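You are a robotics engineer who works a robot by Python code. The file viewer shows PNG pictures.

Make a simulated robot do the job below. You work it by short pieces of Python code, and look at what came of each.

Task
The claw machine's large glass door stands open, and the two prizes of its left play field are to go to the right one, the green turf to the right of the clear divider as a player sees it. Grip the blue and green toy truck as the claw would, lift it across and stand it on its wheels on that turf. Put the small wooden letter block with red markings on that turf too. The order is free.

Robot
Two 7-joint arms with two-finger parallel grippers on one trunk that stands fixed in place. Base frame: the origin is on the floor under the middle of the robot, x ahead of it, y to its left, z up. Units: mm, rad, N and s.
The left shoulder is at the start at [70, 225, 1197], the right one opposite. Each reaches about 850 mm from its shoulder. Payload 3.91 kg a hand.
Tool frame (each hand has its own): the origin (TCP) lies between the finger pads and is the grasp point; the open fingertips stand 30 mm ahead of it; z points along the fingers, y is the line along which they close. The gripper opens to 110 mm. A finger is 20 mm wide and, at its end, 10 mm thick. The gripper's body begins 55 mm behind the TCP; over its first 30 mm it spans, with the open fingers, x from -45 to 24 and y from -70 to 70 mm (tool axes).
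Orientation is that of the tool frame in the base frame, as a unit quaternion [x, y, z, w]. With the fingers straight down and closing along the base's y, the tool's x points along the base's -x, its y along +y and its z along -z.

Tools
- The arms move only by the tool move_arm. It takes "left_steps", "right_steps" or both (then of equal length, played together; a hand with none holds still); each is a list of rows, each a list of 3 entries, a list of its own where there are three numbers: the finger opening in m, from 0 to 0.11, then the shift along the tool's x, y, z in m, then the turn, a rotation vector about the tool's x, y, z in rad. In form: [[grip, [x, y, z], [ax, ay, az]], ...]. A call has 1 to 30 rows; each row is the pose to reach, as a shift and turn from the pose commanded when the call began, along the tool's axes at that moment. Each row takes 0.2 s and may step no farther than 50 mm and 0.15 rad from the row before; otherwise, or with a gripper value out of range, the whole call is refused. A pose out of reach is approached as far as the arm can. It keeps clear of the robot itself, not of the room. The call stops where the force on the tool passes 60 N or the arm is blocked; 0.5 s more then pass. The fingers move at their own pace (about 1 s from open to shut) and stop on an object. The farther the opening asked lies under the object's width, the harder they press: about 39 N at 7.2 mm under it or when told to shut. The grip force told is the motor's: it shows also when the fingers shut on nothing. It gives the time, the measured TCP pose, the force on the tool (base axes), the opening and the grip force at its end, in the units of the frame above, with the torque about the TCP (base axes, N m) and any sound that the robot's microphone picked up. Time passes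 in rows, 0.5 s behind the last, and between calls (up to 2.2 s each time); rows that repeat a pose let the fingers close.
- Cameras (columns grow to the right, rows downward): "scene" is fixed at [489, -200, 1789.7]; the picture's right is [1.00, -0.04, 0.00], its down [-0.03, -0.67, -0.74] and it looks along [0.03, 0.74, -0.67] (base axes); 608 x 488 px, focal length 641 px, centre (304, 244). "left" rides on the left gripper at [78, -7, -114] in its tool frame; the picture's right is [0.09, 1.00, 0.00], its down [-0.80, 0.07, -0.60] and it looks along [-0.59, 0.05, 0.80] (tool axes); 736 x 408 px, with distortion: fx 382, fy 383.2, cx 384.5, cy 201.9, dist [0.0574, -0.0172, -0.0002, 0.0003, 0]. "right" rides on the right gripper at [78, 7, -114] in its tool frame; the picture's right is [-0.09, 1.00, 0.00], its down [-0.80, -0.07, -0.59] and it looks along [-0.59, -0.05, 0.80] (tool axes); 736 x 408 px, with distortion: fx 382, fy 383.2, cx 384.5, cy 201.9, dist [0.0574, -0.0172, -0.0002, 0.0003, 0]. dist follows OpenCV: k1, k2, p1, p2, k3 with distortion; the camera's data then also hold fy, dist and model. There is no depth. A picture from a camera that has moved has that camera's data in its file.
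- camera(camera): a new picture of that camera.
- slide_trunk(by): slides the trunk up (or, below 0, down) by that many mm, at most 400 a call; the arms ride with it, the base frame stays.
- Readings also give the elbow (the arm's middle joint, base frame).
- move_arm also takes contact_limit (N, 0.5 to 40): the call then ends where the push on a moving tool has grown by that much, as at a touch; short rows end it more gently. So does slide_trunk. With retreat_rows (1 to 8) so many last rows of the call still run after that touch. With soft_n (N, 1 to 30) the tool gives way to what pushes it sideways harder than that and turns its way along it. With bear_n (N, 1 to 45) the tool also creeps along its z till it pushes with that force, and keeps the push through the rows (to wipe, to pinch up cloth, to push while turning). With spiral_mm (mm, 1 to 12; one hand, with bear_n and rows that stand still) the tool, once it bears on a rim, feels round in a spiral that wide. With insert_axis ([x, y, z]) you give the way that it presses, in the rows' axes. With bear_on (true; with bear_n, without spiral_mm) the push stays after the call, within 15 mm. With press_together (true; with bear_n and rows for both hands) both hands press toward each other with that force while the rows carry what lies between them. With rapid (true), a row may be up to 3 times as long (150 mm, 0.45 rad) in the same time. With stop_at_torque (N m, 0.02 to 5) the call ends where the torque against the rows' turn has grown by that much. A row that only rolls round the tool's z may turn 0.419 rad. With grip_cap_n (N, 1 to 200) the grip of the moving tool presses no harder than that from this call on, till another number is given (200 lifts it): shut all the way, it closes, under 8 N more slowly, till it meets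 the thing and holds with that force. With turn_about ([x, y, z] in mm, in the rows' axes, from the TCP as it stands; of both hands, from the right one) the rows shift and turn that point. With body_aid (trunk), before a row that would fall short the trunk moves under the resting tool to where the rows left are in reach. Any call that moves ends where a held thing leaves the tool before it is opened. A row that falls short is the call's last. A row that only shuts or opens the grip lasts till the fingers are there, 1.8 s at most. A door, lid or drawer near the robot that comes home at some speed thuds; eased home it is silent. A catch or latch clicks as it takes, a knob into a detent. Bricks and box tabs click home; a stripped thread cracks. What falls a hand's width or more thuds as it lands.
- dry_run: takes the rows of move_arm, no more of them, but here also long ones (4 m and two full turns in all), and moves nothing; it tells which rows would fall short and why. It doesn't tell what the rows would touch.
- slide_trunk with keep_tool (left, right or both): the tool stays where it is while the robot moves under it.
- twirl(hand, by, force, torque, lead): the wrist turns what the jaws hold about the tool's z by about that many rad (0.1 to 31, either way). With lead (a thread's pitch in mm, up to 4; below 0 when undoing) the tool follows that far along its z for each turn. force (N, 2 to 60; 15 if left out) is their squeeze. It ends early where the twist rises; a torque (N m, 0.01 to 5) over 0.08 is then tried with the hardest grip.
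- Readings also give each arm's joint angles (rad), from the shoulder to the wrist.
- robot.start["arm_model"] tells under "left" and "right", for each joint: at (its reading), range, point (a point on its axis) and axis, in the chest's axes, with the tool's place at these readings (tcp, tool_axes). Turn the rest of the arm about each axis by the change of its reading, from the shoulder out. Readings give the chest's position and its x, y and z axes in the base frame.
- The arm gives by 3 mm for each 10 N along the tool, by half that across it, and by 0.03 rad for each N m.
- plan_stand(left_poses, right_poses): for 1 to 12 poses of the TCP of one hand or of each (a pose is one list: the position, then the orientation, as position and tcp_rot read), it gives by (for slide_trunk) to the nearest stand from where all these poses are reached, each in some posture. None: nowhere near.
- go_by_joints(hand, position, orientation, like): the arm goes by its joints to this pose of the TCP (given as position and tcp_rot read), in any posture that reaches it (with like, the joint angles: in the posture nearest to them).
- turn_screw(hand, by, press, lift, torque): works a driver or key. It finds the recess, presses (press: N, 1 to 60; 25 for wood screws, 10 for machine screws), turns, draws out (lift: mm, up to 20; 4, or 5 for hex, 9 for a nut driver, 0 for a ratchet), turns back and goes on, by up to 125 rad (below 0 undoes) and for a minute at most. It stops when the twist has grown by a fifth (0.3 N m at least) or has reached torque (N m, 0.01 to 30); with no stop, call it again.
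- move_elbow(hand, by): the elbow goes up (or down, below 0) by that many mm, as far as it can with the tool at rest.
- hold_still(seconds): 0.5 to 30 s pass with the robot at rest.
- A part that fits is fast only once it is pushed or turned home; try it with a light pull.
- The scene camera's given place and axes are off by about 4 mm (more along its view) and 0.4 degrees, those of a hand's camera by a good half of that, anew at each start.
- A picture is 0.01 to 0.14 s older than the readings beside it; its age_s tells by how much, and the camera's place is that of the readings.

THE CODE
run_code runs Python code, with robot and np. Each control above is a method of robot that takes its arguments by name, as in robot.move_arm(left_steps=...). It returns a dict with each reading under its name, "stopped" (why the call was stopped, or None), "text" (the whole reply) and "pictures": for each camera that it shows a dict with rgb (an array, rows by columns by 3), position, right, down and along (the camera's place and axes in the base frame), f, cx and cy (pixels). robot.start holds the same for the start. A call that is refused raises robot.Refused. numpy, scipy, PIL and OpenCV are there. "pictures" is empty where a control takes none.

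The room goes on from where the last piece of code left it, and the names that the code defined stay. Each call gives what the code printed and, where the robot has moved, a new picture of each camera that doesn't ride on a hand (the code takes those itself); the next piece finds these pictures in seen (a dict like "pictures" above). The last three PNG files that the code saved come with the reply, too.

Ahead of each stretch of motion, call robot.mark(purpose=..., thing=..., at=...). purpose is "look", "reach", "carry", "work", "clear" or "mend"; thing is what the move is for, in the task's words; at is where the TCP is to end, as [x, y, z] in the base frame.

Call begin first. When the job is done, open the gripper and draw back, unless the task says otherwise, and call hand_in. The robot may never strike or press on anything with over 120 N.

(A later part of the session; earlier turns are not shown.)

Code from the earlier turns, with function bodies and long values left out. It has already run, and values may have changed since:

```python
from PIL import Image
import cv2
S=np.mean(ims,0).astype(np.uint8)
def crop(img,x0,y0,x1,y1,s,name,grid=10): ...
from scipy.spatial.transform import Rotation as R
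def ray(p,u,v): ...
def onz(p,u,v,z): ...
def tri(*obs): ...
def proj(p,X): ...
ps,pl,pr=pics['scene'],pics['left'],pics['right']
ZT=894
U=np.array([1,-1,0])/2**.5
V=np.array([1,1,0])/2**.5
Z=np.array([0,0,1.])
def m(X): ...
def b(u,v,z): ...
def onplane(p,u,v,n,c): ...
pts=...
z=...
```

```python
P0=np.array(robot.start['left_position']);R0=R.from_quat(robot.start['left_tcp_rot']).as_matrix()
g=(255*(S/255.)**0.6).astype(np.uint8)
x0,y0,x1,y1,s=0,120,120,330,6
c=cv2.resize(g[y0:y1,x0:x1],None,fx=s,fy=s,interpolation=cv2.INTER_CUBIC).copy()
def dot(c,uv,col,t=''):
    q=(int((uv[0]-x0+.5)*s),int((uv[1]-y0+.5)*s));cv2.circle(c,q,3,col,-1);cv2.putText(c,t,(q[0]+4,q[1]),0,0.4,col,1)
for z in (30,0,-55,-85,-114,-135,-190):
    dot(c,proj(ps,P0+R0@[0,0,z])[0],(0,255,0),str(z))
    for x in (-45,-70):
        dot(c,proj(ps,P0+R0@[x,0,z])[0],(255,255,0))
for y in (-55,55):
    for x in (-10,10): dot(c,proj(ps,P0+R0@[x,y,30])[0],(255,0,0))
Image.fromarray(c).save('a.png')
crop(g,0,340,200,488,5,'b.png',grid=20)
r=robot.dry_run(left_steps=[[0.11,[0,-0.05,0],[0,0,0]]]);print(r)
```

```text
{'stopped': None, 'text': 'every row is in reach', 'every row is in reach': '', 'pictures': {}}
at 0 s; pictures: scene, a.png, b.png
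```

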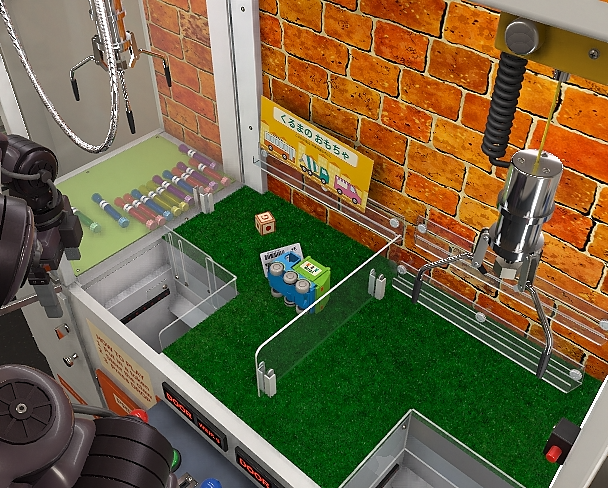

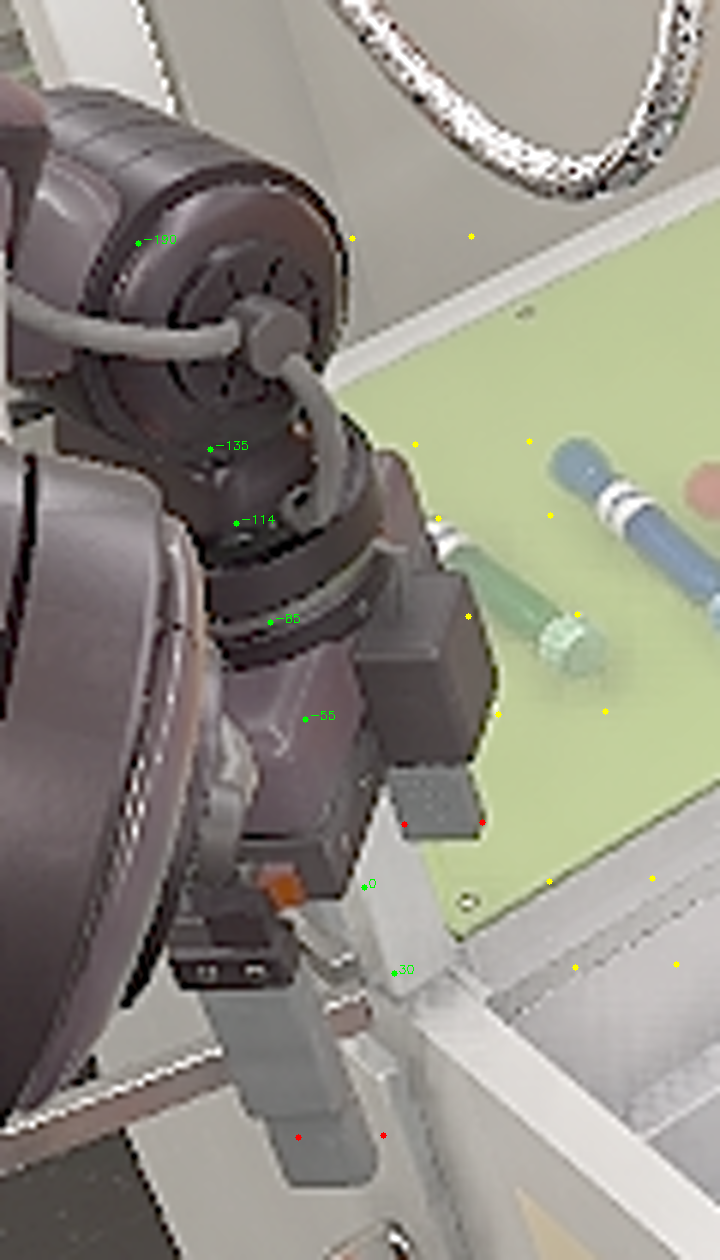

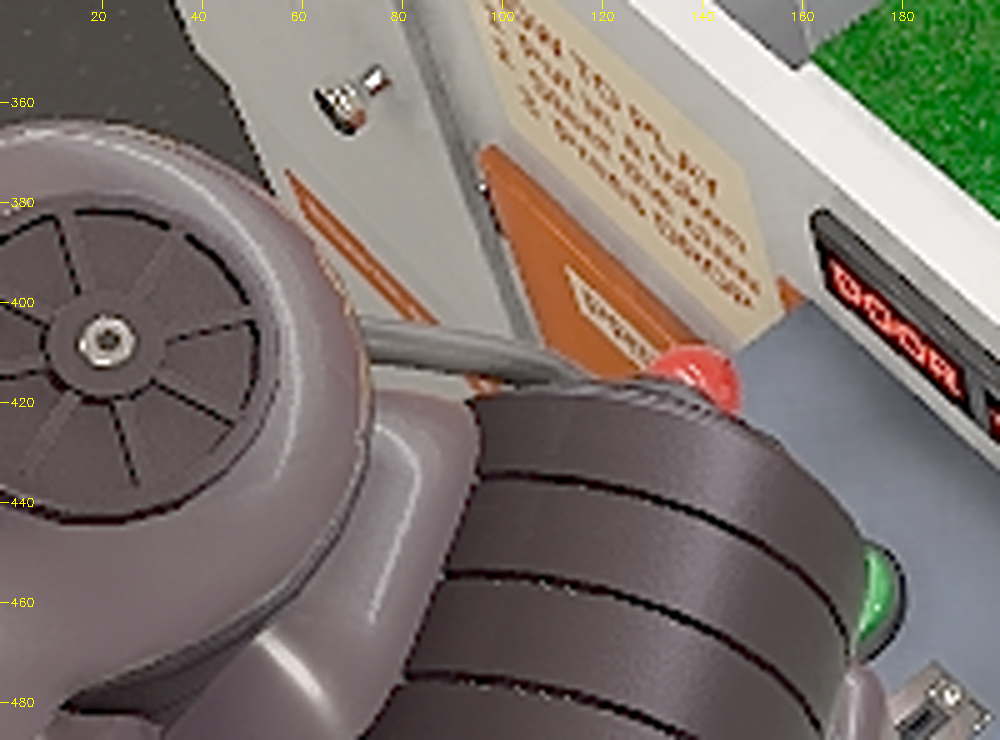

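```python
AM=robot.start['arm_model']['left']
def fk(q,chest=np.array([3.3,1.1,1196.7])):
    Rm=np.eye(3);t=np.zeros(3);P=[];A=[]
    for i in range(7):
        p=Rm@np.array(AM['point'][i])+t;a=Rm@np.array(AM['axis'][i]);a/=np.linalg.norm(a)
        P.append(p);A.append(a)
        Ri=R.from_rotvec(a*(q[i]-AM['at'][i])).as_matrix()
        Rm=Ri@Rm;t=Ri@(t-p)+p
    return Rm@np.array(AM['tcp'])+t+chest,Rm@np.array(AM['tool_axes']).T,np.array(P)+chest,np.array(A)
lo,hi=np.array(AM['range']).T
def ik(q,p,Rt,chest,n=60):
    q=np.array(q,float)
    for _ in range(n):
        x,Rx,P,A=fk(q,chest)
        e=np.r_[(p-x)/1000,R.from_matrix(Rt@Rx.T).as_rotvec()*0.3]
        J=np.vstack([np.cross(A,x-P).T/1000,A.T*0.3])
        q=np.clip(q+J.T@np.linalg.solve(J@J.T+1e-4*np.eye(6),e),lo,hi)
        if np.linalg.norm(e)<1e-5:break
    return q,np.linalg.norm(e)*1000
def ori(yaw,tilt):
    # yaw: deg from V toward U; tilt: deg from straight down toward that heading; camera on the far/upper side
    y,t=np.radians([yaw,tilt]);f=V*np.cos(y)+U*np.sin(y)
    z=f*np.sin(t)-Z*np.cos(t);x=f*np.cos(t)+Z*np.sin(t)
    return np.stack([x,np.cross(z,x),z],1)
def pose(p,Rm): return [float(v) for v in p]+[float(v) for v in R.from_matrix(Rm).as_quat()]
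for name,p,Rm in [('block35',b(-279,917,915),ori(21,35)),('block40',b(-279,917,915),ori(21,40)),('block45',b(-279,917,915),ori(21,45)),('block55',b(-279,917,915),ori(21,55)),
  ('truck0',b(-88,835,935),ori(0,0)),('truck-5',b(-88,835,935),ori(0,-5)),('truck-8',b(-88,835,935),ori(0,-8)),('truck-12',b(-88,835,935),ori(0,-12)),('truck-20',b(-88,835,935),ori(0,-20)),
  ('place',b(130,780,946),ori(0,85)),('bplace',b(110,900,915),ori(21,45)),('bplace',b(260,850,915),ori(30,45))]:
    r=robot.plan_stand(left_poses=[pose(p,Rm)])
    w=p-190*Rm[:,2]
    print(name,r['text'],m(w),np.linalg.norm(w-[70,224.6,1197]).round(),np.linalg.norm(w-[70,224.6,1110]).round())
```

```text
block35 by: None [-318.1  815.3 1070.6] 654.0 643.0
block40 by: None [-322.8  803.  1060.5] 646.0 634.0
block45 by: -100.0 [-327.1  791.6 1049.4] 640.0 626.0
block55 by: -100.0 [-334.8  771.7 1024. ] 631.0 613.0
truck0 by: -100.0 [ -88.  835. 1125.] 631.0 627.0
truck-5 by: None [ -88.   851.6 1124.3] 648.0 644.0
truck-8 by: None [ -88.   861.4 1123.2] 658.0 654.0
truck-12 by: None [ -88.   874.5 1120.8] 671.0 667.0
truck-20 by: None [ -88.   900.  1113.5] 697.0 692.0
place by: 0.0 [130.  590.7 962.6] 508.0 475.0
bplace by: -100.0 [  61.9  774.6 1049.4] 610.0 595.0
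bplace by: -100.0 [ 192.8  733.6 1049.4] 624.0 609.0
at 0 s; pictures: scene
```

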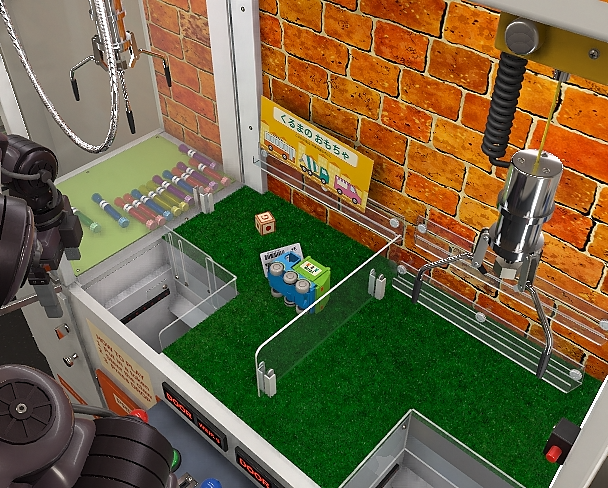

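```python
from scipy.spatial.transform import Slerp
from scipy.interpolate import CubicSpline, PchipInterpolator
cur={'p':P0.copy(),'R':R0.copy(),'g':0.11,'q':np.array(robot.start['left_joint angles']),'chest':np.array(robot.start['chest position'])}
def rows_from(path,p0=None,Ra=None):
    p0=cur['p'] if p0 is None else p0; Ra=cur['R'] if Ra is None else Ra
    return [[float(g),[float(v) for v in Ra.T@(p-p0)/1000],[float(v) for v in R.from_matrix(Ra.T@Rm).as_rotvec()]] for p,Rm,g in path]
def mkpath(wps,step=35,astep=0.12,start=None,n=None,ease=True):
    W=[start or (cur['p'],cur['R'],cur['g'])]+list(wps)
    Ps=np.array([w[0] for w in W]);Rs=R.from_matrix([w[1] for w in W]);G=[w[2] for w in W]
    d=[max(np.linalg.norm(Ps[i+1]-Ps[i])/step,(Rs[i].inv()*Rs[i+1]).magnitude()/astep,1e-3) for i in range(len(W)-1)]
    T=np.r_[0,np.cumsum(d)];f=PchipInterpolator(T,Ps);sl=Slerp(T,Rs)
    N=n or int(np.ceil(T[-1]))+(2 if ease else 0)
    while True:
        w=np.ones(N)
        if ease and N>=4: w[0]=w[-1]=0.35;w[1]=w[-2]=0.75
        ts=np.clip(np.cumsum(w)/w.sum()*T[-1],0,T[-1])
        out=[(f(t),sl(t).as_matrix(),float(np.interp(t,T,G))) for t in ts]
        al=[W[0]]+out
        if all(np.linalg.norm(al[i+1][0]-al[i][0])<48 and R.from_matrix(al[i][1].T@al[i+1][1]).magnitude()<0.145 for i in range(N)): return out
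        N+=1
def sim(path,q,chest,every=3):
    for i,(p,Rm,g) in enumerate(path):
        q,e=ik(q,p,Rm,chest);x,Rx,P,A=fk(q,chest)
        if i%every==0 or i==len(path)-1: print(i,'tcp',m(p).round(),'j6',m(P[5]).round(),'j5',m(P[4]).round(),'el',m(P[3]).round(),q.round(2),round(e,1))
    return q
for j4 in (0.035,0.2,0.4,0.6):
    best=0
    for j5 in np.linspace(-.5,.5,11):
        q=cur['q'].copy();q[3]=j4;q[4]=j5;x,Rx,P,A=fk(q);best=max(best,np.linalg.norm(P[5]-P[1]))
    print(j4,best)
ch=cur['chest']-[0,0,100]
st=(P0-[0,0,100],R0,0.11)
Rb=ori(21,48);pb=b(-279,917,915)
path=mkpath([(b(-215,640,1030),ori(-50,22),0.09),(pb-110*Rb[:,2]+[0,0,20],Rb,0.07)],start=st)
print(len(path));q=sim(path,cur['q'],ch)
for a in (0,-3,-5,-8):
    pp=mkpath([(b(-215,640,1130),ori(-50,22),0.09),(b(-88,800,1130),ori(0,20),0.11),(b(-88,835,1020),ori(0,a),0.11)],step=45,astep=0.14)
    print(a,len(pp),robot.dry_run(left_steps=rows_from(pp[1::2]+pp[-1:]))['text'])
```

```text
0.035 660.5009152109799
0.2 660.6252867575374
0.4 654.8031871216285
0.6 642.4944249119842
26
0 tcp [-232.  465. 1031.] j6 [-230.  465. 1221.] j5 [-223.  407. 1268.] el [  30.  300. 1347.] [ 2.55 -0.18  1.39  2.26  0.98  0.9   2.2 ] 0.0
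3 tcp [-218.  499. 1031.] j6 [-199.  497. 1220.] j5 [-195.  441. 1269.] el [  51.  309. 1331.] [ 2.46 -0.21  1.47  2.2   1.    0.84  2.02] 0.0
6 tcp [-210.  540. 1031.] j6 [-175.  530. 1217.] j5 [-172.  475. 1269.] el [  66.  323. 1313.] [ 2.38 -0.21  1.52  2.11  1.01  0.76  1.79] 0.0
9 tcp [-209.  583. 1030.] j6 [-162.  559. 1213.] j5 [-157.  507. 1266.] el [  74.  341. 1296.] [ 2.29 -0.18  1.54  2.02  1.01  0.67  1.53] 0.0
12 tcp [-213.  627. 1030.] j6 [-159.  586. 1208.] j5 [-152.  535. 1262.] el [  73.  361. 1281.] [ 2.22 -0.14  1.54  1.92  1.01  0.56  1.25] 0.0
15 tcp [-223.  672. 1029.] j6 [-178.  600. 1199.] j5 [-169.  550. 1254.] el [  61.  382. 1274.] [ 2.2  -0.06  1.54  1.87  1.01  0.34  0.95] 0.0
18 tcp [-243.  723. 1024.] j6 [-222.  619. 1182.] j5 [-216.  572. 1240.] el [  20.  414. 1274.] [2.21 0.12 1.55 1.75 1.04 0.1  0.63] 0.0
21 tcp [-272.  780. 1017.] j6 [-283.  655. 1160.] j5 [-286.  609. 1219.] el [ -54.  450. 1267.] [ 2.25  0.39  1.59  1.51  1.12 -0.06  0.32] 0.0
24 tcp [-304.  834. 1010.] j6 [-350.  702. 1138.] j5 [-366.  654. 1194.] el [-149.  472. 1235.] [ 2.29  0.73  1.63  1.07  1.21 -0.09  0.11] 0.0
25 tcp [-308.  841. 1009.] j6 [-359.  709. 1136.] j5 [-377.  661. 1190.] el [-164.  473. 1228.] [ 2.3   0.79  1.64  0.99  1.22 -0.08  0.1 ] 0.0
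0 22 every row is in reach
-3 22 left hand would fall short: row 11, 12 (row 11: joint 3 at its end (1 is at the shoulder); short by 19.0 mm and 0.052 rad; another posture of the arm reaches the last pose; with body_aid the robot looks for a place from which the rows are in reach)
-5 23 left hand would fall short: row 11, 12 (row 11: joint 3 at its end (1 is at the shoulder); short by 12.0 mm and 0.035 rad; another posture of the arm reaches the last pose; with body_aid the robot looks for a place from which the rows are in reach)
-8 23 left hand would fall short: row 11, 12 (row 11: joint 3 at its end (1 is at the shoulder); short by 24.0 mm and 0.087 rad; another posture of the arm reaches the last pose; with body_aid the robot looks for a place from which the rows are in reach)
at 0 s; pictures: scene
```

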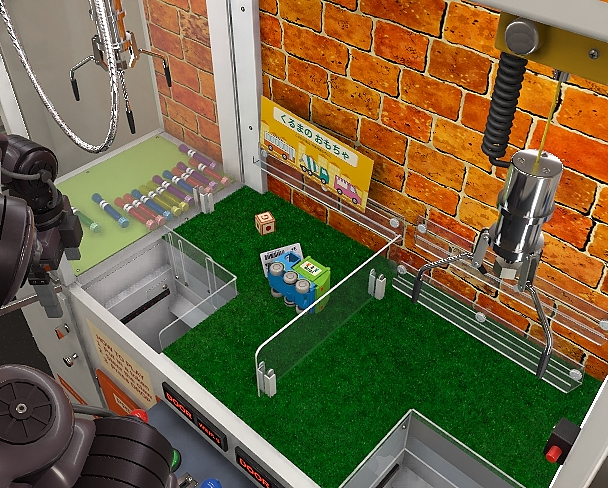

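```python
from scipy.optimize import least_squares
def sols(p,Rt,chest,j3s):
    out=[]
    for j3 in j3s:
        best=None
        for s in ([1.6,0.8,0.8,0,0,0],[2.2,0.6,1.2,0.8,0.8,0],[1.2,0.8,0.8,0,-1.2,0],[1.9,0.8,0.8,0,1.2,0]):
            def f(y):
                x,Rx,P,A=fk(np.r_[y[:2],j3,y[2:]],chest)
                return np.r_[p-x,R.from_matrix(Rt@Rx.T).as_rotvec()*200]
            r=least_squares(f,s,bounds=(np.delete(lo,2),np.delete(hi,2)),max_nfev=40)
            if best is None or r.cost<best.cost: best=r
            if r.cost<1e-3:break
        q=np.r_[best.x[:2],j3,best.x[2:]];x,Rx,P,A=fk(q,chest)
        print('  ',q.round(2),'el',m(P[3]).round(),'j5',m(P[4]).round(),round((2*best.cost)**.5,1))
J3=[-0.5,0,0.5,1,1.5,2,2.3,2.55]
for nm,p,Rt in [('block',pb,Rb),('truck0',b(-88,835,935),ori(0,0)),('truck-5',b(-88,835,935),ori(0,-5)),('place',b(130,780,946),ori(0,85))]:
    print(nm);sols(p,Rt,ch,J3)
```

```text
block
   [ 0.89  1.4  -0.5   0.52 -0.97  0.07 -2.2 ] el [-276.  457. 1074.] j5 [-345.  734. 1094.] 0.0
   [-0.41  1.71  0.    0.78 -0.45  0.47 -1.47] el [-294.  443. 1129.] j5 [-316.  724. 1084.] 0.0
   [ 1.17  1.21  0.5   0.07 -0.78 -0.81  3.  ] el [-243.  477. 1077.] j5 [-367.  731. 1040.] 17.3
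   [ 1.14  0.84  1.    0.6   0.39 -1.25  1.87] el [-152.  498. 1030.] j5 [-269.  756. 1070.] 27.1
   [ 1.55  0.89  1.5   0.49  1.   -0.72  0.87] el [-160.  505. 1096.] j5 [-302.  753. 1104.] 0.0
   [ 1.83  1.01  2.    0.45  1.03 -0.12  0.4 ] el [-196.  495. 1126.] j5 [-344.  738. 1098.] 0.0
   [2.07 1.06 2.3  0.6  0.87 0.22 0.01] el [-213.  486. 1150.] j5 [-353.  724. 1079.] 0.0
   [ 2.44  1.16  2.55  0.78  0.43  0.48 -0.55] el [-248.  464. 1171.] j5 [-338.  714. 1065.] 0.0
truck0
   [-1.01  2.47 -0.5   0.71  0.4   1.27  0.37] el [-102.  489. 1206.] j5 [-114.  768. 1147.] 0.0
   [ 1.6   0.85  0.    0.03 -1.1  -1.62 -2.11] el [-129.  507. 1124.] j5 [-148.  792. 1120.] 8.3
   [ 1.66  0.64  0.5   0.03  1.47 -1.03  1.78] el [ -78.  505. 1136.] j5 [ -33.  786. 1149.] 33.8
   [ 1.71  0.68  1.    0.03  1.47 -0.49  1.69] el [ -97.  506. 1140.] j5 [ -60.  788. 1166.] 49.2
   [1.74 0.43 1.5  0.61 1.47 0.08 1.3 ] el [ -26.  493. 1144.] j5 [ -81.  771. 1183.] 47.7
   [1.89 0.64 2.   0.39 1.47 0.65 1.31] el [ -91.  501. 1162.] j5 [-131.  784. 1180.] 25.0
   [2.   0.65 2.3  0.54 1.21 1.   1.06] el [ -96.  497. 1181.] j5 [-142.  778. 1162.] 17.4
   [2.07 0.69 2.55 0.62 0.78 1.24 0.69] el [-104.  494. 1192.] j5 [-133.  775. 1149.] 4.1
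truck-5
   [-1.06  2.44 -0.5   0.63  0.6   1.34  0.54] el [-107.  494. 1192.] j5 [-124.  775. 1145.] 11.2
   [ 1.3   0.72  0.    0.44  0.53 -1.94  2.71] el [ -91.  506. 1057.] j5 [ -59.  786. 1103.] 0.0
   [ 1.65  0.65  0.5   0.03  1.47 -1.05  1.78] el [ -79.  505. 1134.] j5 [ -35.  787. 1144.] 49.9
   [ 1.7   0.68  1.    0.03  1.47 -0.51  1.69] el [ -98.  506. 1137.] j5 [ -61.  788. 1162.] 64.9
   [1.73 0.42 1.5  0.62 1.47 0.1  1.29] el [ -24.  493. 1143.] j5 [ -78.  771. 1180.] 64.3
   [1.9  0.62 2.   0.45 1.47 0.67 1.29] el [ -84.  500. 1167.] j5 [-131.  781. 1179.] 39.6
   [2.01 0.65 2.3  0.56 1.22 1.02 1.07] el [ -94.  496. 1183.] j5 [-142.  777. 1162.] 31.7
   [2.09 0.68 2.55 0.65 0.77 1.27 0.68] el [-103.  492. 1196.] j5 [-131.  773. 1149.] 17.8
place
   [ 0.46  0.64 -0.5   1.59  1.02 -0.84 -2.91] el [-142.  419.  885.] j5 [117. 536. 913.] 0.0
   [ 0.38  0.16  0.    1.62  0.82 -0.5   2.93] el [-50. 333. 830.] j5 [138. 522. 933.] 0.0
   [ 0.53 -0.34  0.5   1.67  0.47 -0.26  2.48] el [ 68. 258. 860.] j5 [142. 517. 954.] 0.0
   [ 0.76 -0.4   1.    1.56 -0.06 -0.27  2.34] el [107. 281. 901.] j5 [ 92. 565. 925.] 59.6
   [ 1.06 -0.4   1.5   1.38 -0.43 -0.21  2.03] el [137. 315. 961.] j5 [ 92. 589. 894.] 87.2
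   [ 1.43 -0.4   2.    1.4  -0.56 -0.31  1.63] el [ 159.  335. 1051.] j5 [117. 583. 916.] 75.3
   [ 1.74 -0.4   2.3   1.54 -0.51 -0.41  1.36] el [ 162.  333. 1131.] j5 [129. 562. 963.] 45.4
   [ 1.92 -0.4   2.55  1.64 -0.64 -0.37  1.24] el [ 157.  323. 1178.] j5 [153. 526. 977.] 4.7
at 0 s; pictures: none, as the robot has not moved
```

```python
def solve(p,Rt,chest,j3,s):
    def f(y):
        x,Rx,P,A=fk(np.r_[y[:2],j3,y[2:]],chest)
        return np.r_[p-x,R.from_matrix(Rt@Rx.T).as_rotvec()*200]
    r=least_squares(f,s,bounds=(np.delete(lo,2),np.delete(hi,2)),max_nfev=60)
    return np.r_[r.x[:2],j3,r.x[2:]],(2*r.cost)**.5
for dz in (-60,-100,-140,-180):
    chh=cur['chest']+[0,0,dz]
    for a in (3,0,-3):
        q,e=solve(b(-88,838,935),ori(0,a),chh,2.55,[2.07,.69,.62,.78,1.24,.69]);print('grasp',dz,a,q.round(2),round(e,1))
for dz in (0,-100):
  chh=cur['chest']+[0,0,dz]
  for (u,v,yaw) in [(130,780,0),(130,860,0),(150,800,20),(160,860,15),(200,830,25),(140,700,25),(140,690,45)]:
    for j3 in (2.3,2.55):
        q,e=solve(b(u,v,950),ori(yaw,82),chh,j3,[1.92,-.3,1.5,-.6,-.37,1.24]);x,Rx,P,A=fk(q,chh)
        print(dz,(u,v,yaw),q.round(2),round(e,1),'j6',m(P[5]).round(),'ax z',A[5][2].round(2),'j5',m(P[4]).round(),A[4][2].round(2),'el',m(P[3]).round())
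```

```text
grasp -60 3 [2.04 0.66 2.55 0.72 0.64 1.1  0.56] 0.0
grasp -60 0 [1.96 0.7  2.55 0.58 0.85 1.15 0.76] 5.9
grasp -60 -3 [1.97 0.69 2.55 0.59 0.84 1.17 0.75] 14.1
grasp -100 3 [2.14 0.64 2.55 0.74 0.57 1.18 0.5 ] 0.0
grasp -100 0 [2.07 0.69 2.55 0.62 0.78 1.23 0.69] 5.9
grasp -100 -3 [2.08 0.68 2.55 0.63 0.77 1.25 0.69] 14.1
grasp -140 3 [2.11 0.7  2.55 0.54 0.88 1.3  0.78] 0.0
grasp -140 0 [2.16 0.67 2.55 0.64 0.7  1.31 0.63] 7.1
grasp -140 -3 [2.17 0.66 2.55 0.65 0.69 1.33 0.62] 15.2
grasp -180 3 [2.24 0.65 2.55 0.64 0.63 1.36 0.57] 1.5
grasp -180 0 [2.25 0.65 2.55 0.65 0.62 1.38 0.56] 9.5
grasp -180 -3 [2.25 0.64 2.55 0.66 0.6  1.4  0.54] 17.6
0 (130, 780, 0) [ 1.5  -0.4   2.3   1.4  -0.62 -0.27  1.48] 26.2 j6 [121. 614. 963.] ax z 0.99 j5 [139. 542. 972.] -0.06 el [ 162.  334. 1166.]
0 (130, 780, 0) [ 1.68 -0.36  2.55  1.48 -0.72 -0.33  1.33] 0.0 j6 [130. 592. 976.] ax z 0.96 j5 [154. 523. 992.] -0.18 el [ 160.  342. 1213.]
0 (130, 860, 0) [ 1.52 -0.24  2.3   1.17 -0.52 -0.2   1.31] 0.0 j6 [130. 672. 976.] ax z 0.96 j5 [145. 600. 990.] -0.22 el [ 138.  376. 1168.]
0 (130, 860, 0) [ 1.62 -0.13  2.55  1.15 -0.62 -0.31  1.1 ] 0.0 j6 [130. 672. 976.] ax z 0.88 j5 [150. 603. 997.] -0.39 el [ 122.  401. 1197.]
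0 (150, 800, 20) [ 1.56 -0.36  2.3   1.48 -0.51 -0.69  1.39] 0.0 j6 [ 86. 623. 976.] ax z 0.97 j5 [111. 554. 993.] -0.05 el [ 158.  345. 1182.]
0 (150, 800, 20) [ 1.72 -0.21  2.55  1.49 -0.5  -0.78  1.1 ] 0.0 j6 [ 86. 623. 976.] ax z 0.88 j5 [ 113.  561. 1008.] -0.22 el [ 136.  379. 1227.]
0 (160, 860, 15) [ 1.53 -0.21  2.3   1.2  -0.42 -0.5   1.24] 0.0 j6 [111. 678. 976.] ax z 0.94 j5 [128. 608. 997.] -0.21 el [ 134.  384. 1174.]
0 (160, 860, 15) [ 1.66 -0.09  2.55  1.19 -0.43 -0.59  0.97] 0.0 j6 [111. 678. 976.] ax z 0.82 j5 [ 129.  613. 1008.] -0.39 el [ 114.  410. 1209.]
0 (200, 830, 25) [ 1.55 -0.27  2.3   1.27 -0.38 -0.66  1.22] 0.0 j6 [120. 660. 976.] ax z 0.93 j5 [ 136.  590. 1000.] -0.19 el [ 145.  368. 1180.]
0 (200, 830, 25) [ 1.7  -0.14  2.55  1.27 -0.33 -0.74  0.91] 0.0 j6 [120. 660. 976.] ax z 0.78 j5 [ 135.  597. 1015.] -0.36 el [ 124.  397. 1219.]
0 (140, 700, 25) [ 1.37 -0.4   2.3   1.67 -1.11 -1.    1.98] 45.3 j6 [ 18. 563. 950.] ax z 0.92 j5 [ 43. 496. 928.] 0.25 el [ 158.  329. 1129.]
0 (140, 700, 25) [ 1.67 -0.4   2.55  1.79 -0.83 -1.    1.53] 15.5 j6 [ 46. 544. 972.] ax z 0.99 j5 [ 84. 479. 980.] 0.08 el [ 165.  331. 1210.]
0 (140, 690, 45) [ 1.41 -0.4   2.3   1.75 -1.2  -1.27  2.06] 2.0 j6 [  5. 558. 975.] ax z 0.88 j5 [ 31. 495. 945.] 0.26 el [ 159.  331. 1140.]
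0 (140, 690, 45) [ 1.71 -0.3   2.55  1.83 -0.66 -1.41  1.3 ] 6.0 j6 [  8. 552. 971.] ax z 0.96 j5 [ 52. 496. 992.] 0.07 el [ 150.  359. 1223.]
-100 (130, 780, 0) [ 1.83 -0.4   2.3   1.59 -0.34 -0.41  1.26] 45.7 j6 [102. 633. 977.] ax z 0.93 j5 [125. 565. 998.] -0.22 el [ 159.  330. 1156.]
-100 (130, 780, 0) [ 1.97 -0.4   2.55  1.66 -0.56 -0.36  1.19] 4.8 j6 [127. 596. 976.] ax z 0.92 j5 [151. 528. 996.] -0.3 el [ 154.  320. 1192.]
-100 (130, 860, 0) [ 1.77 -0.3   2.3   1.36 -0.39 -0.24  1.2 ] 0.0 j6 [130. 672. 976.] ax z 0.92 j5 [146. 601. 993.] -0.32 el [ 147.  358. 1144.]
-100 (130, 860, 0) [ 1.9  -0.17  2.55  1.35 -0.5  -0.32  0.98] 0.0 j6 [130. 672. 976.] ax z 0.82 j5 [149. 603. 999.] -0.48 el [ 122.  383. 1179.]
-100 (150, 800, 20) [ 1.86 -0.4   2.3   1.66 -0.24 -0.73  1.15] 2.2 j6 [ 84. 625. 977.] ax z 0.9 j5 [ 108.  560. 1005.] -0.21 el [ 158.  329. 1165.]
-100 (150, 800, 20) [ 2.04 -0.23  2.55  1.67 -0.25 -0.76  0.85] 0.0 j6 [ 86. 623. 976.] ax z 0.75 j5 [ 106.  564. 1018.] -0.37 el [ 122.  359. 1216.]
-100 (160, 860, 15) [ 1.8  -0.26  2.3   1.39 -0.24 -0.52  1.08] 0.0 j6 [111. 678. 976.] ax z 0.88 j5 [ 127.  610. 1003.] -0.33 el [ 140.  367. 1153.]
-100 (160, 860, 15) [ 1.95 -0.11  2.55  1.38 -0.28 -0.57  0.81] 0.0 j6 [111. 678. 976.] ax z 0.71 j5 [ 125.  614. 1013.] -0.5 el [ 108.  393. 1193.]
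-100 (200, 830, 25) [ 1.83 -0.32  2.3   1.45 -0.15 -0.67  1.03] 0.0 j6 [120. 660. 976.] ax z 0.85 j5 [ 134.  593. 1008.] -0.31 el [ 148.  350. 1159.]
-100 (200, 830, 25) [ 1.98 -0.16  2.55  1.46 -0.13 -0.7   0.72] 0.0 j6 [120. 660. 976.] ax z 0.65 j5 [ 128.  599. 1021.] -0.48 el [ 114.  379. 1202.]
-100 (140, 700, 25) [ 2.07 -0.4   2.3   2.01  0.39 -1.09  0.56] 40.8 j6 [ 19. 559. 994.] ax z 0.5 j5 [  34.  522. 1057.] -0.21 el [ 143.  314. 1221.]
-100 (140, 700, 25) [ 2.15 -0.4   2.55  2.03 -0.14 -1.01  0.86] 15.5 j6 [ 46. 542. 983.] ax z 0.74 j5 [  73.  491. 1031.] -0.2 el [ 139.  305. 1237.]
-100 (140, 690, 45) [ 2.07 -0.13  2.3   1.94  1.17 -1.15 -0.35] 0.0 j6 [  7. 557. 976.] ax z -0.34 j5 [ -25.  558. 1044.] -0.25 el [  98.  380. 1230.]
-100 (140, 690, 45) [ 1.79 -0.25  2.55  1.9  -1.47 -1.55  2.1 ] 25.9 j6 [ -7. 550. 952.] ax z 0.86 j5 [ 35. 501. 915.] 0.05 el [ 140.  369. 1146.]
at 0 s; pictures: none, as the robot has not moved
```

```python
cabpx=[(100,0),(107,40),(114,80),(115,115),(110,140),(95,152),(75,142),(55,118),(35,82),(15,42),(0,10)]
cab=[]
Lb=b(-392,557,0)
for ru,rv in [(-265,630),(-215,600),(-160,567)]:
    dd=b(ru,rv,0)-Lb;n=np.cross(dd,Z);n/=np.linalg.norm(n)
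    cc=np.array([onplane(ps,u,v,n,Lb@n) for u,v in cabpx]);cab.append(cc)
    print([tuple(m(x).round().astype(int).tolist()) for x in cc[[0,3,5,7,10]]])
tips=np.array([onz(ps,u,v,1280) for u,v in [(77,100),(133,133),(169,86),(414,302),(539,377)]])
div=np.array([b(13,v,1012) for v in range(610,990,10)])
def segd(Q,a,c):
    d=c-a;t=np.clip((Q-a)@d/(d@d),0,1);return np.linalg.norm(Q-a-np.outer(t,d),axis=1).min()
def clear(q,chest):
    x,Rx,P,A=fk(q,chest)
    caps=[(P[3],P[4],55),(P[4]-A[4]*25,P[4]+A[4]*25,50),(P[5]-A[5]*28,P[5]+A[5]*22,45),(P[5],x-Rx[:,2]*95,45),(x+Rx@[0,-55,-75],x+Rx@[0,55,-75],28),(x+Rx@[78,-20,-120],x+Rx@[78,10,-120],25)]
    return [int(min(segd(Q,a,c)-r for a,c,r in caps)) for Q in cab+[tips,div]]
def sim(path,q,chest,every=3):
    for i,(p,Rm,g) in enumerate(path):
        q,e=ik(q,p,Rm,chest);x,Rx,P,A=fk(q,chest)
        if i%every==0 or i==len(path)-1: print(i,'tcp',m(p).round(),'j6',m(P[5]).round(),'j5',m(P[4]).round(),'el',m(P[3]).round(),q.round(2),round(e,1),clear(q,chest))
    return q
def mid(Ra,Rb_,t): return Slerp([0,1],R.from_matrix([Ra,Rb_]))(t).as_matrix()
DZ=-120
ch=cur['chest']+[0,0,DZ];st=(P0+[0,0,DZ],R0,0.11)
Rv=ori(0,50);pv=b(-115,860,1035)
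path1=mkpath([(b(-125,650,1020),mid(R0,Rv,0.55),0.09),(pv,Rv,0.075)],start=st)
q=sim(path1,cur['q'],ch,2)
Rb=ori(14,50)
path2=mkpath([(b(-277,905,975),Rb,0.075),(b(-279,912,919),Rb,0.075)],start=path1[-1])
q=sim(path2,q,ch,2)
sh=lambda path,dz:[(p+[0,0,dz],Rm,g) for p,Rm,g in path]
print(robot.dry_run(left_steps=rows_from(sh(path1[1::2]+path2,-DZ)))['text'])
```

```text
[(-261, 632, 1470), (-274, 625, 1299), (-317, 600, 1227), (-362, 574, 1281), (-393, 557, 1443)]
[(-207, 602, 1492), (-225, 598, 1331), (-282, 584, 1251), (-348, 568, 1289), (-393, 557, 1443)]
[(-147, 568, 1518), (-169, 567, 1367), (-242, 564, 1279), (-329, 560, 1300), (-394, 557, 1443)]
0 tcp [-230.  466. 1011.] j6 [-227.  465. 1201.] j5 [-219.  406. 1248.] el [  33.  298. 1326.] [ 2.54 -0.19  1.4   2.27  0.98  0.9   2.2 ] 0.0 [111, 90, 81, 137, 251]
2 tcp [-208.  491. 1012.] j6 [-190.  481. 1201.] j5 [-186.  424. 1249.] el [  60.  292. 1311.] [ 2.48 -0.27  1.46  2.26  0.99  0.82  2.14] 0.0 [115, 88, 71, 124, 218]
4 tcp [-187.  522. 1013.] j6 [-154.  500. 1199.] j5 [-151.  443. 1248.] el [  84.  287. 1294.] [ 2.41 -0.34  1.53  2.23  0.98  0.74  2.05] 0.0 [123, 95, 73, 117, 183]
6 tcp [-168.  554. 1015.] j6 [-124.  517. 1196.] j5 [-120.  462. 1246.] el [ 101.  285. 1278.] [ 2.35 -0.39  1.57  2.19  0.97  0.65  1.95] 0.0 [122, 103, 82, 120, 153]
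8 tcp [-151.  588. 1016.] j6 [-103.  535. 1189.] j5 [ -99.  481. 1241.] el [ 113.  291. 1262.] [ 2.28 -0.4   1.6   2.13  0.96  0.55  1.83] 6.2 [122, 109, 90, 125, 129]
10 tcp [-136.  623. 1018.] j6 [ -88.  552. 1182.] j5 [ -82.  499. 1235.] el [ 122.  299. 1247.] [ 2.21 -0.4   1.6   2.08  0.94  0.44  1.71] 11.0 [127, 119, 100, 121, 111]
12 tcp [-122.  658. 1020.] j6 [ -73.  569. 1177.] j5 [ -65.  516. 1230.] el [ 128.  305. 1235.] [ 2.16 -0.4   1.62  2.02  0.92  0.33  1.56] 7.5 [136, 131, 110, 126, 96]
14 tcp [-113.  696. 1023.] j6 [ -64.  590. 1173.] j5 [ -55.  537. 1225.] el [ 129.  318. 1225.] [ 2.11 -0.37  1.62  1.94  0.89  0.22  1.4 ] 0.0 [150, 146, 116, 131, 80]
16 tcp [-109.  739. 1026.] j6 [ -70.  618. 1167.] j5 [ -59.  565. 1219.] el [ 120.  342. 1219.] [ 2.08 -0.29  1.62  1.84  0.88  0.1   1.23] 0.0 [168, 141, 113, 140, 72]
18 tcp [-109.  785. 1029.] j6 [ -83.  651. 1162.] j5 [ -72.  599. 1215.] el [ 102.  373. 1213.] [ 2.04 -0.18  1.63  1.7   0.88 -0.01  1.06] 0.0 [159, 126, 107, 126, 69]
20 tcp [-112.  833. 1033.] j6 [-102.  691. 1158.] j5 [ -93.  639. 1212.] el [  75.  408. 1207.] [ 2.02 -0.03  1.63  1.52  0.9  -0.11  0.89] 0.0 [137, 112, 106, 103, 71]
22 tcp [-115.  860. 1035.] j6 [-115.  714. 1157.] j5 [-107.  663. 1211.] el [  54.  427. 1203.] [ 2.01  0.06  1.63  1.4   0.91 -0.15  0.8 ] 0.0 [126, 107, 111, 93, 74]
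0 tcp [-132.  864. 1035.] j6 [-135.  718. 1157.] j5 [-127.  667. 1211.] el [  40.  436. 1204.] [ 2.01  0.12  1.62  1.37  0.93 -0.17  0.76] 0.0 [109, 94, 103, 78, 87]
2 tcp [-207.  882. 1024.] j6 [-221.  737. 1146.] j5 [-216.  689. 1203.] el [ -31.  471. 1200.] [ 2.04  0.38  1.6   1.18  1.02 -0.22  0.62] 0.0 [52, 62, 71, 41, 153]
4 tcp [-262.  898.  998.] j6 [-288.  755. 1120.] j5 [-287.  708. 1179.] el [-102.  491. 1180.] [ 2.04  0.64  1.62  0.94  1.06 -0.25  0.54] 0.0 [41, 50, 60, 46, 180]
6 tcp [-279.  908.  959.] j6 [-314.  766. 1081.] j5 [-316.  721. 1141.] el [-138.  498. 1153.] [ 1.97  0.78  1.7   0.78  1.05 -0.27  0.5 ] 0.0 [56, 65, 82, 78, 180]
8 tcp [-279.  912.  919.] j6 [-314.  771. 1041.] j5 [-314.  727. 1102.] el [-141.  502. 1132.] [ 1.88  0.81  1.8   0.76  0.99 -0.3   0.49] 0.0 [83, 92, 108, 109, 168]
every row is in reach
at 0 s; pictures: scene
```

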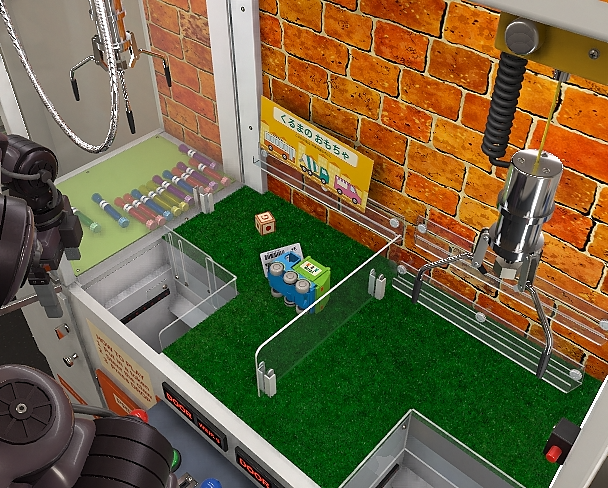

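```python
pv=b(-135,860,1030)
path1=mkpath([(b(-155,650,1018),mid(R0,Rv,0.55),0.09),(pv,Rv,0.075)],start=st)
q=sim(path1,cur['q'],ch,3)
t=robot.dry_run(left_steps=rows_from(sh(path1,-DZ)))['text'];print(t)
assert t.startswith('every')
def upd(r):
    cur['q']=np.array(r['left_joint angles']);cur['chest']=np.array(r['chest position'])
    cur['pm']=np.array(r['left_position']);cur['Rm']=R.from_quat(r['left_tcp_rot']).as_matrix()
    print('stopped',r['stopped'],'| tcp',m(cur['pm']),'cmd',m(cur['p']),'rot err',np.degrees(R.from_matrix(cur['R'].T@cur['Rm']).as_rotvec()).round(2),'F',r['left_contact_force'],'M',r['left_moment'],'w',r['left_width'],r['left_grip_force'],'q',cur['q'],'el',m(r['left_elbow']),'chest',cur['chest'])
    extra=[l for l in r['text'].split('\n') if not l.startswith(('left_','right_','chest','trunk','time'))]
    if extra: print(extra)
def go(path,**kw):
    r=robot.move_arm(left_steps=rows_from(path),**kw)
    cur['p'],cur['R'],cur['g']=np.array(path[-1][0]),path[-1][1],path[-1][2]
    upd(r)
    if r['stopped']: cur['p'],cur['R']=cur['pm'].copy(),cur['Rm'].copy()
    return r
def snap(c='left',n=4):
    L=[robot.camera(camera=c)['pictures'][c] for i in range(n)]
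    p=dict(L[-1]);p['rgb']=np.mean([l['rgb'].astype(float) for l in L],0).round().astype(np.uint8);return p
robot.mark(purpose='reach',thing='wooden letter block',at=[float(x) for x in b(-279,912,919)])
r=robot.slide_trunk(by=DZ);cur['p']=P0+[0,0,DZ];upd(r)
assert not r['stopped'] and np.linalg.norm(cur['pm']-cur['p'])<6
r=go(path1)
h1=snap();crop(h1['rgb'],0,0,736,408,2,'a.png',grid=50)
```

```text
0 tcp [-232.  465. 1011.] j6 [-228.  465. 1201.] j5 [-220.  406. 1248.] el [  32.  299. 1327.] [ 2.54 -0.18  1.39  2.27  0.98  0.89  2.2 ] 0.0 [110, 90, 81, 137, 253]
3 tcp [-208.  505. 1012.] j6 [-182.  489. 1200.] j5 [-177.  433. 1248.] el [  68.  295. 1304.] [ 2.44 -0.28  1.48  2.24  0.98  0.78  2.06] 0.0 [114, 86, 67, 118, 210]
6 tcp [-187.  552. 1014.] j6 [-143.  515. 1195.] j5 [-137.  460. 1245.] el [  94.  296. 1281.] [ 2.35 -0.34  1.54  2.19  0.96  0.63  1.89] 0.0 [112, 93, 73, 112, 169]
9 tcp [-169.  604. 1016.] j6 [-115.  541. 1187.] j5 [-107.  487. 1239.] el [ 110.  302. 1260.] [ 2.26 -0.36  1.58  2.12  0.93  0.47  1.69] 0.0 [109, 99, 82, 115, 137]
12 tcp [-153.  658. 1018.] j6 [ -99.  568. 1177.] j5 [ -88.  516. 1229.] el [ 117.  317. 1243.] [ 2.18 -0.35  1.6   2.03  0.9   0.3   1.48] 0.0 [117, 113, 92, 113, 115]
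15 tcp [-142.  718. 1022.] j6 [ -97.  604. 1167.] j5 [ -85.  552. 1220.] el [ 111.  345. 1230.] [ 2.12 -0.26  1.62  1.9   0.88  0.13  1.24] 0.0 [137, 122, 93, 118, 95]
18 tcp [-136.  786. 1025.] j6 [-110.  652. 1158.] j5 [ -99.  601. 1212.] el [  88.  385. 1220.] [ 2.07 -0.11  1.63  1.71  0.88 -0.04  0.99] 0.0 [136, 106, 93, 106, 86]
21 tcp [-135.  851. 1030.] j6 [-132.  707. 1153.] j5 [-123.  656. 1207.] el [  49.  428. 1208.] [ 2.03  0.08  1.64  1.44  0.9  -0.15  0.78] 0.0 [112, 96, 103, 83, 85]
22 tcp [-135.  860. 1030.] j6 [-135.  714. 1152.] j5 [-127.  663. 1206.] el [  43.  433. 1206.] [ 2.02  0.11  1.64  1.4   0.91 -0.16  0.75] 0.0 [110, 96, 104, 81, 86]
every row is in reach
stopped None | tcp [-235.2  461.6 1009.6] cmd [-234.8  460.8 1010.9] rot err [0. 0. 0.] F [0.0, 0.4, 0.2] M [0.0, 0.0, -0.03] w 110.0 0.2 q [ 2.562 -0.175  1.368  2.276  0.981  0.911  2.206] el [  28.6  300.1 1330.6] chest [   2.4    1.6 1076.7]
stopped None | tcp [-136.5  858.  1031.8] cmd [-135.  860. 1030.] rot err [-0.05  0.16 -0.23] F [0.0, -0.8, 0.1] M [-0.01, 0.0, 0.04] w 74.9 0.0 q [ 1.892  0.093  1.47   1.4    1.038 -0.29   0.866] el [  55.5  441.  1174.7] chest [   3.8    1.7 1076.6]
["left joints allow a turn about the tool's z of: [6.283, -3.142]"]
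at 8 s; pictures: scene, a.png
```

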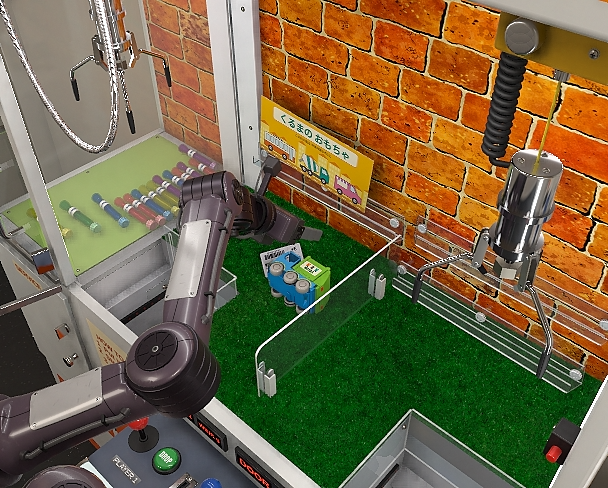

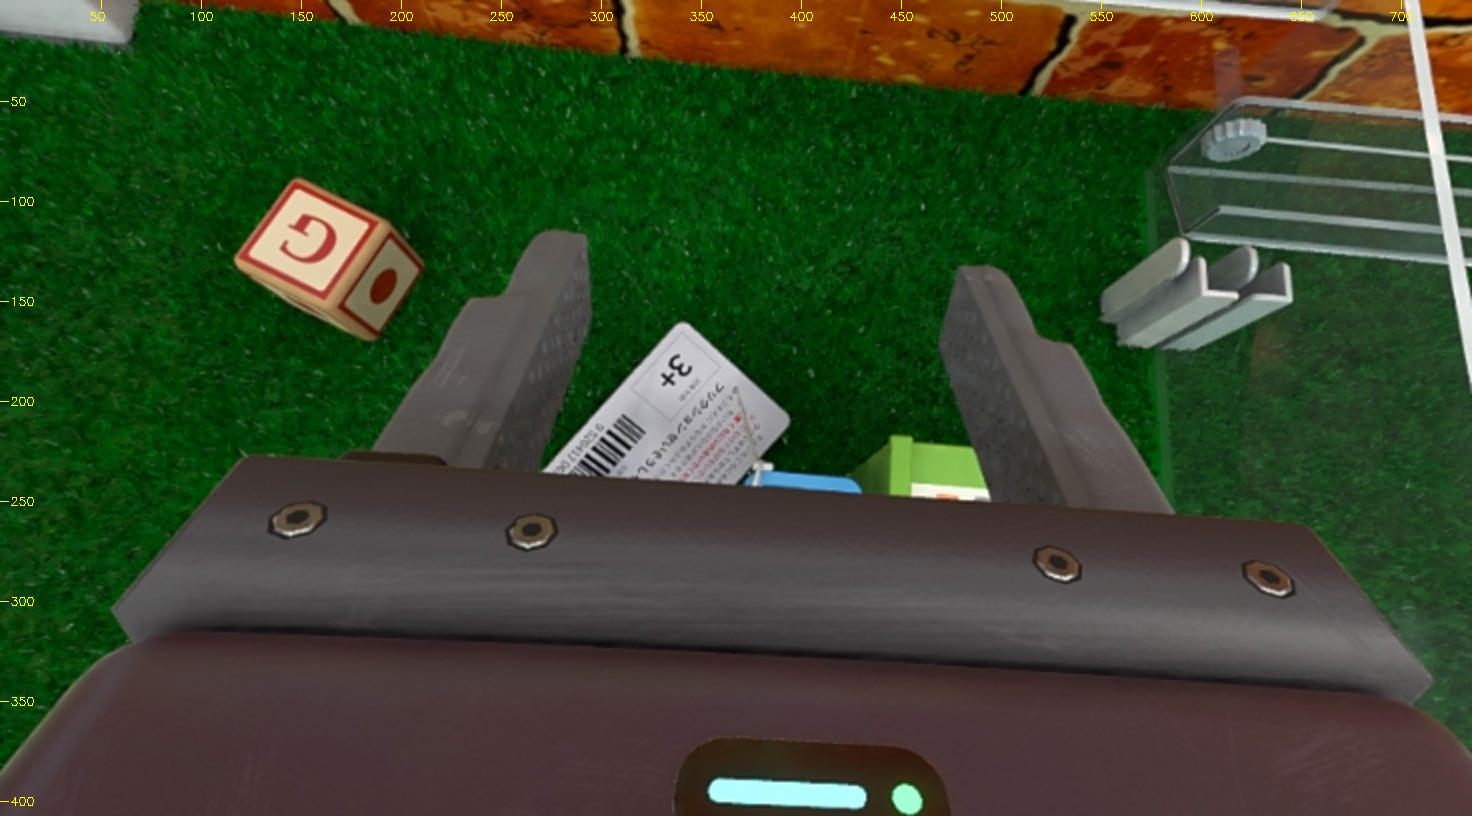

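```python
crop(h1['rgb'],100,75,230,185,8,'a.png');crop(h1['rgb'],260,150,500,260,6,'b.png')
s1=snap('scene');crop((255*(s1['rgb']/255.)**0.7).astype(np.uint8),160,140,350,330,5,'c.png')
```

```text
at 8 s; pictures: a.png, b.png, c.png
```

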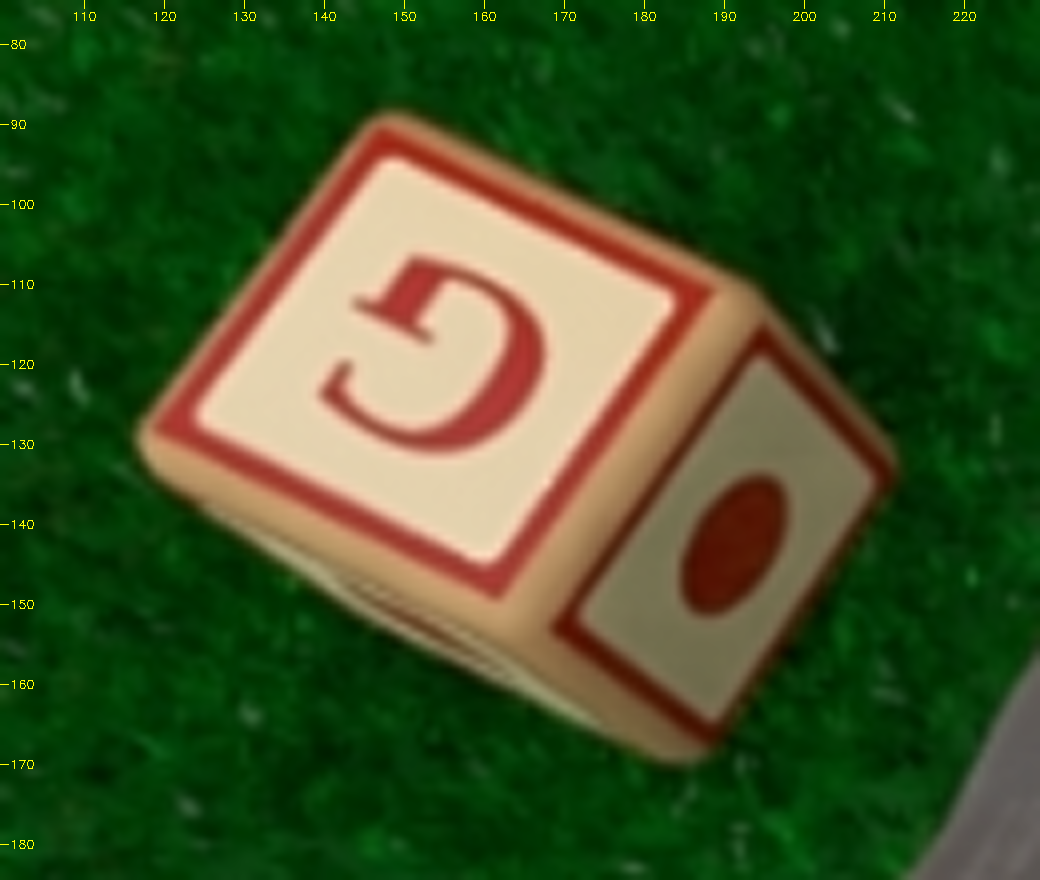

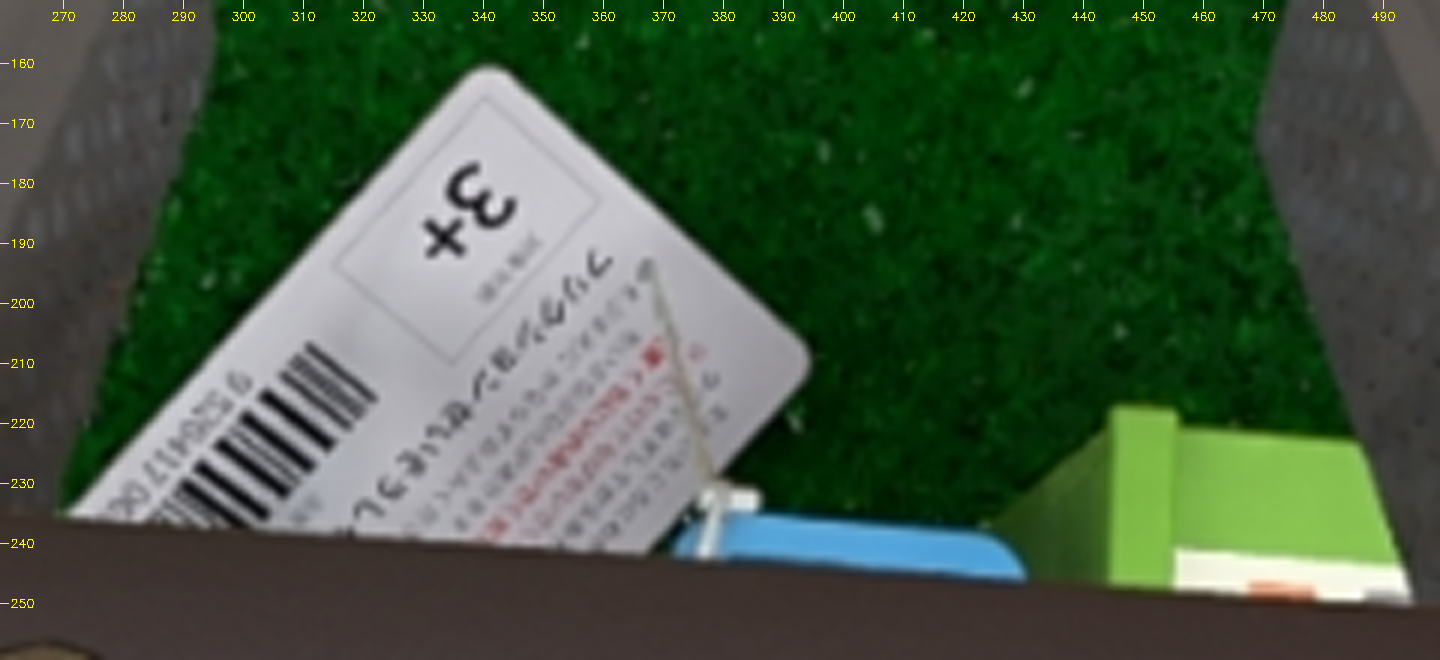

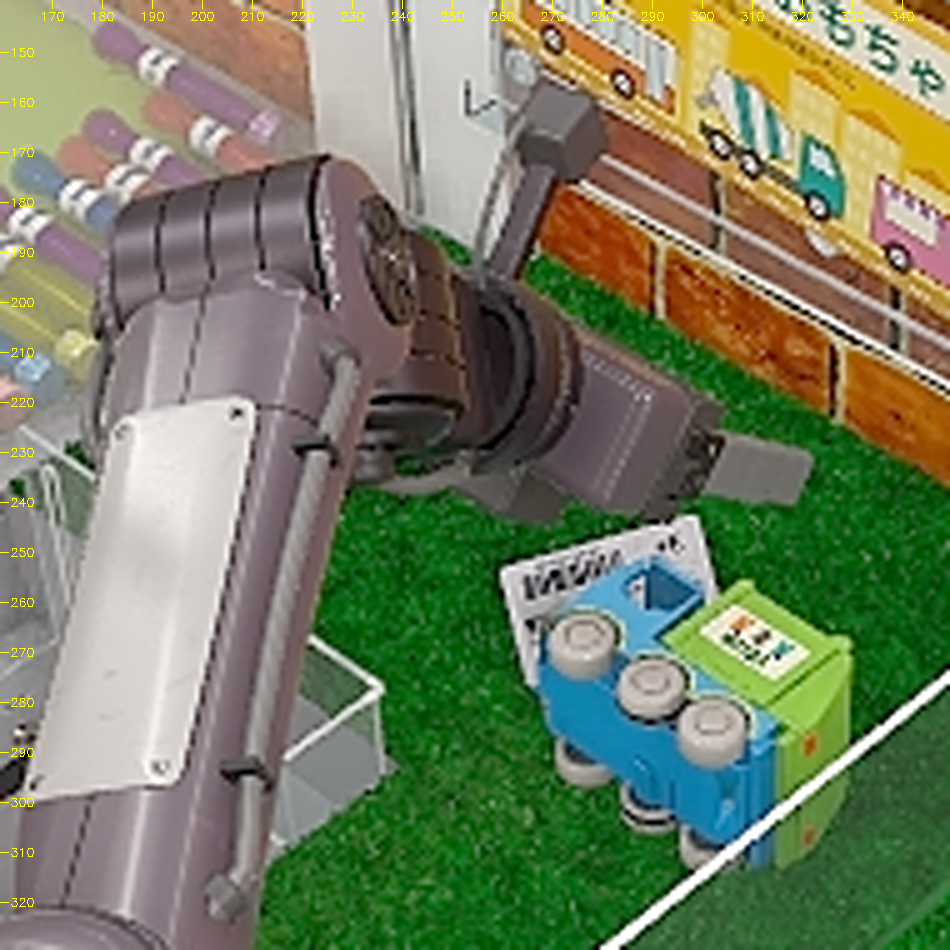

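```python
def T(name,*obs):
    X,e=tri(*obs);print(name,m(X),e);return X
T('block top centre',(ps,264.6,216.6),(h1,154.3,119))
T('dot',(ps,267.8,227.6),(h1,191.2,142.6))
T('tag corner',(ps,298.8,242.6),(h1,341,160.5))
T('box top front',(ps,308.5,255.5),(h1,444.6,217))
T('holder',(ps,381,274),(h1,624,123))
for z in (924,926,928):
    c4=np.array([m(onz(h1,u,v,z)) for u,v in [(147,90),(189,110.5),(162,149.5),(118,128)]]);print(z,c4.mean(0),[ (np.linalg.norm(c4[i]-c4[i-1]).round(1),np.degrees(np.arctan2(*(c4[i]-c4[i-1])[:2])).round(1)) for i in range(4)])
print('wall',[m(onz(h1,u,v,894)) for u,v in [(150,7),(315,29),(520,47)]])
print('divider foot',[m(onz(h1,u,v,894)) for u,v in [(577,88),(585,240)]])
print('shelf',[m(onz(h1,u,v,905)) for u,v in [(591,118),(735,132)]])
for y in (-1,1):
    print(proj(h1,[cur['pm']+cur['Rm']@[x,y*74.9/2,30] for x in (10,-10)]).round(1))
```

```text
block top centre [-288.9  927.8  911.6] [1.3, 1.3]
dot [-268.8  917.5  898.8] [1.8, 1.8]
tag corner [-160.1  898.9  935.9] [2.8, 2.8]
box top front [-100.   861.1  965.1] [2.9, 2.9]
holder [ 18.  933.4 944.9] [4.0, 4.0]
924 [-280.575  923.075  924.   ] [(np.float64(30.4), np.float64(23.4)), (np.float64(30.4), np.float64(112.4)), (np.float64(30.5), np.float64(-157.6)), (np.float64(31.0), np.float64(-67.4))]
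926 [-279.375  922.225  926.   ] [(np.float64(30.2), np.float64(23.4)), (np.float64(30.1), np.float64(112.5)), (np.float64(30.3), np.float64(-157.7)), (np.float64(30.7), np.float64(-67.4))]
928 [-278.25  921.4   928.  ] [(np.float64(30.0), np.float64(23.4)), (np.float64(29.9), np.float64(112.4)), (np.float64(30.0), np.float64(-157.5)), (np.float64(30.3), np.float64(-67.5))]
wall [array([-317.2, 1027.4,  894. ]), array([-191.1, 1024.3,  894. ]), array([ -23.8, 1025.5,  894. ])]
divider foot [array([ 22. , 992.4, 894. ]), array([ 20.9, 869.5, 894. ])]
shelf [array([ 24.8, 961.2, 905. ]), array([134.5, 958.4, 905. ])]
[[291.2 119.3]
 [294.1 162.3]]
[[473.9 134.1]
 [463.6 175. ]]
at 8 s; pictures: none, as the robot has not moved
```

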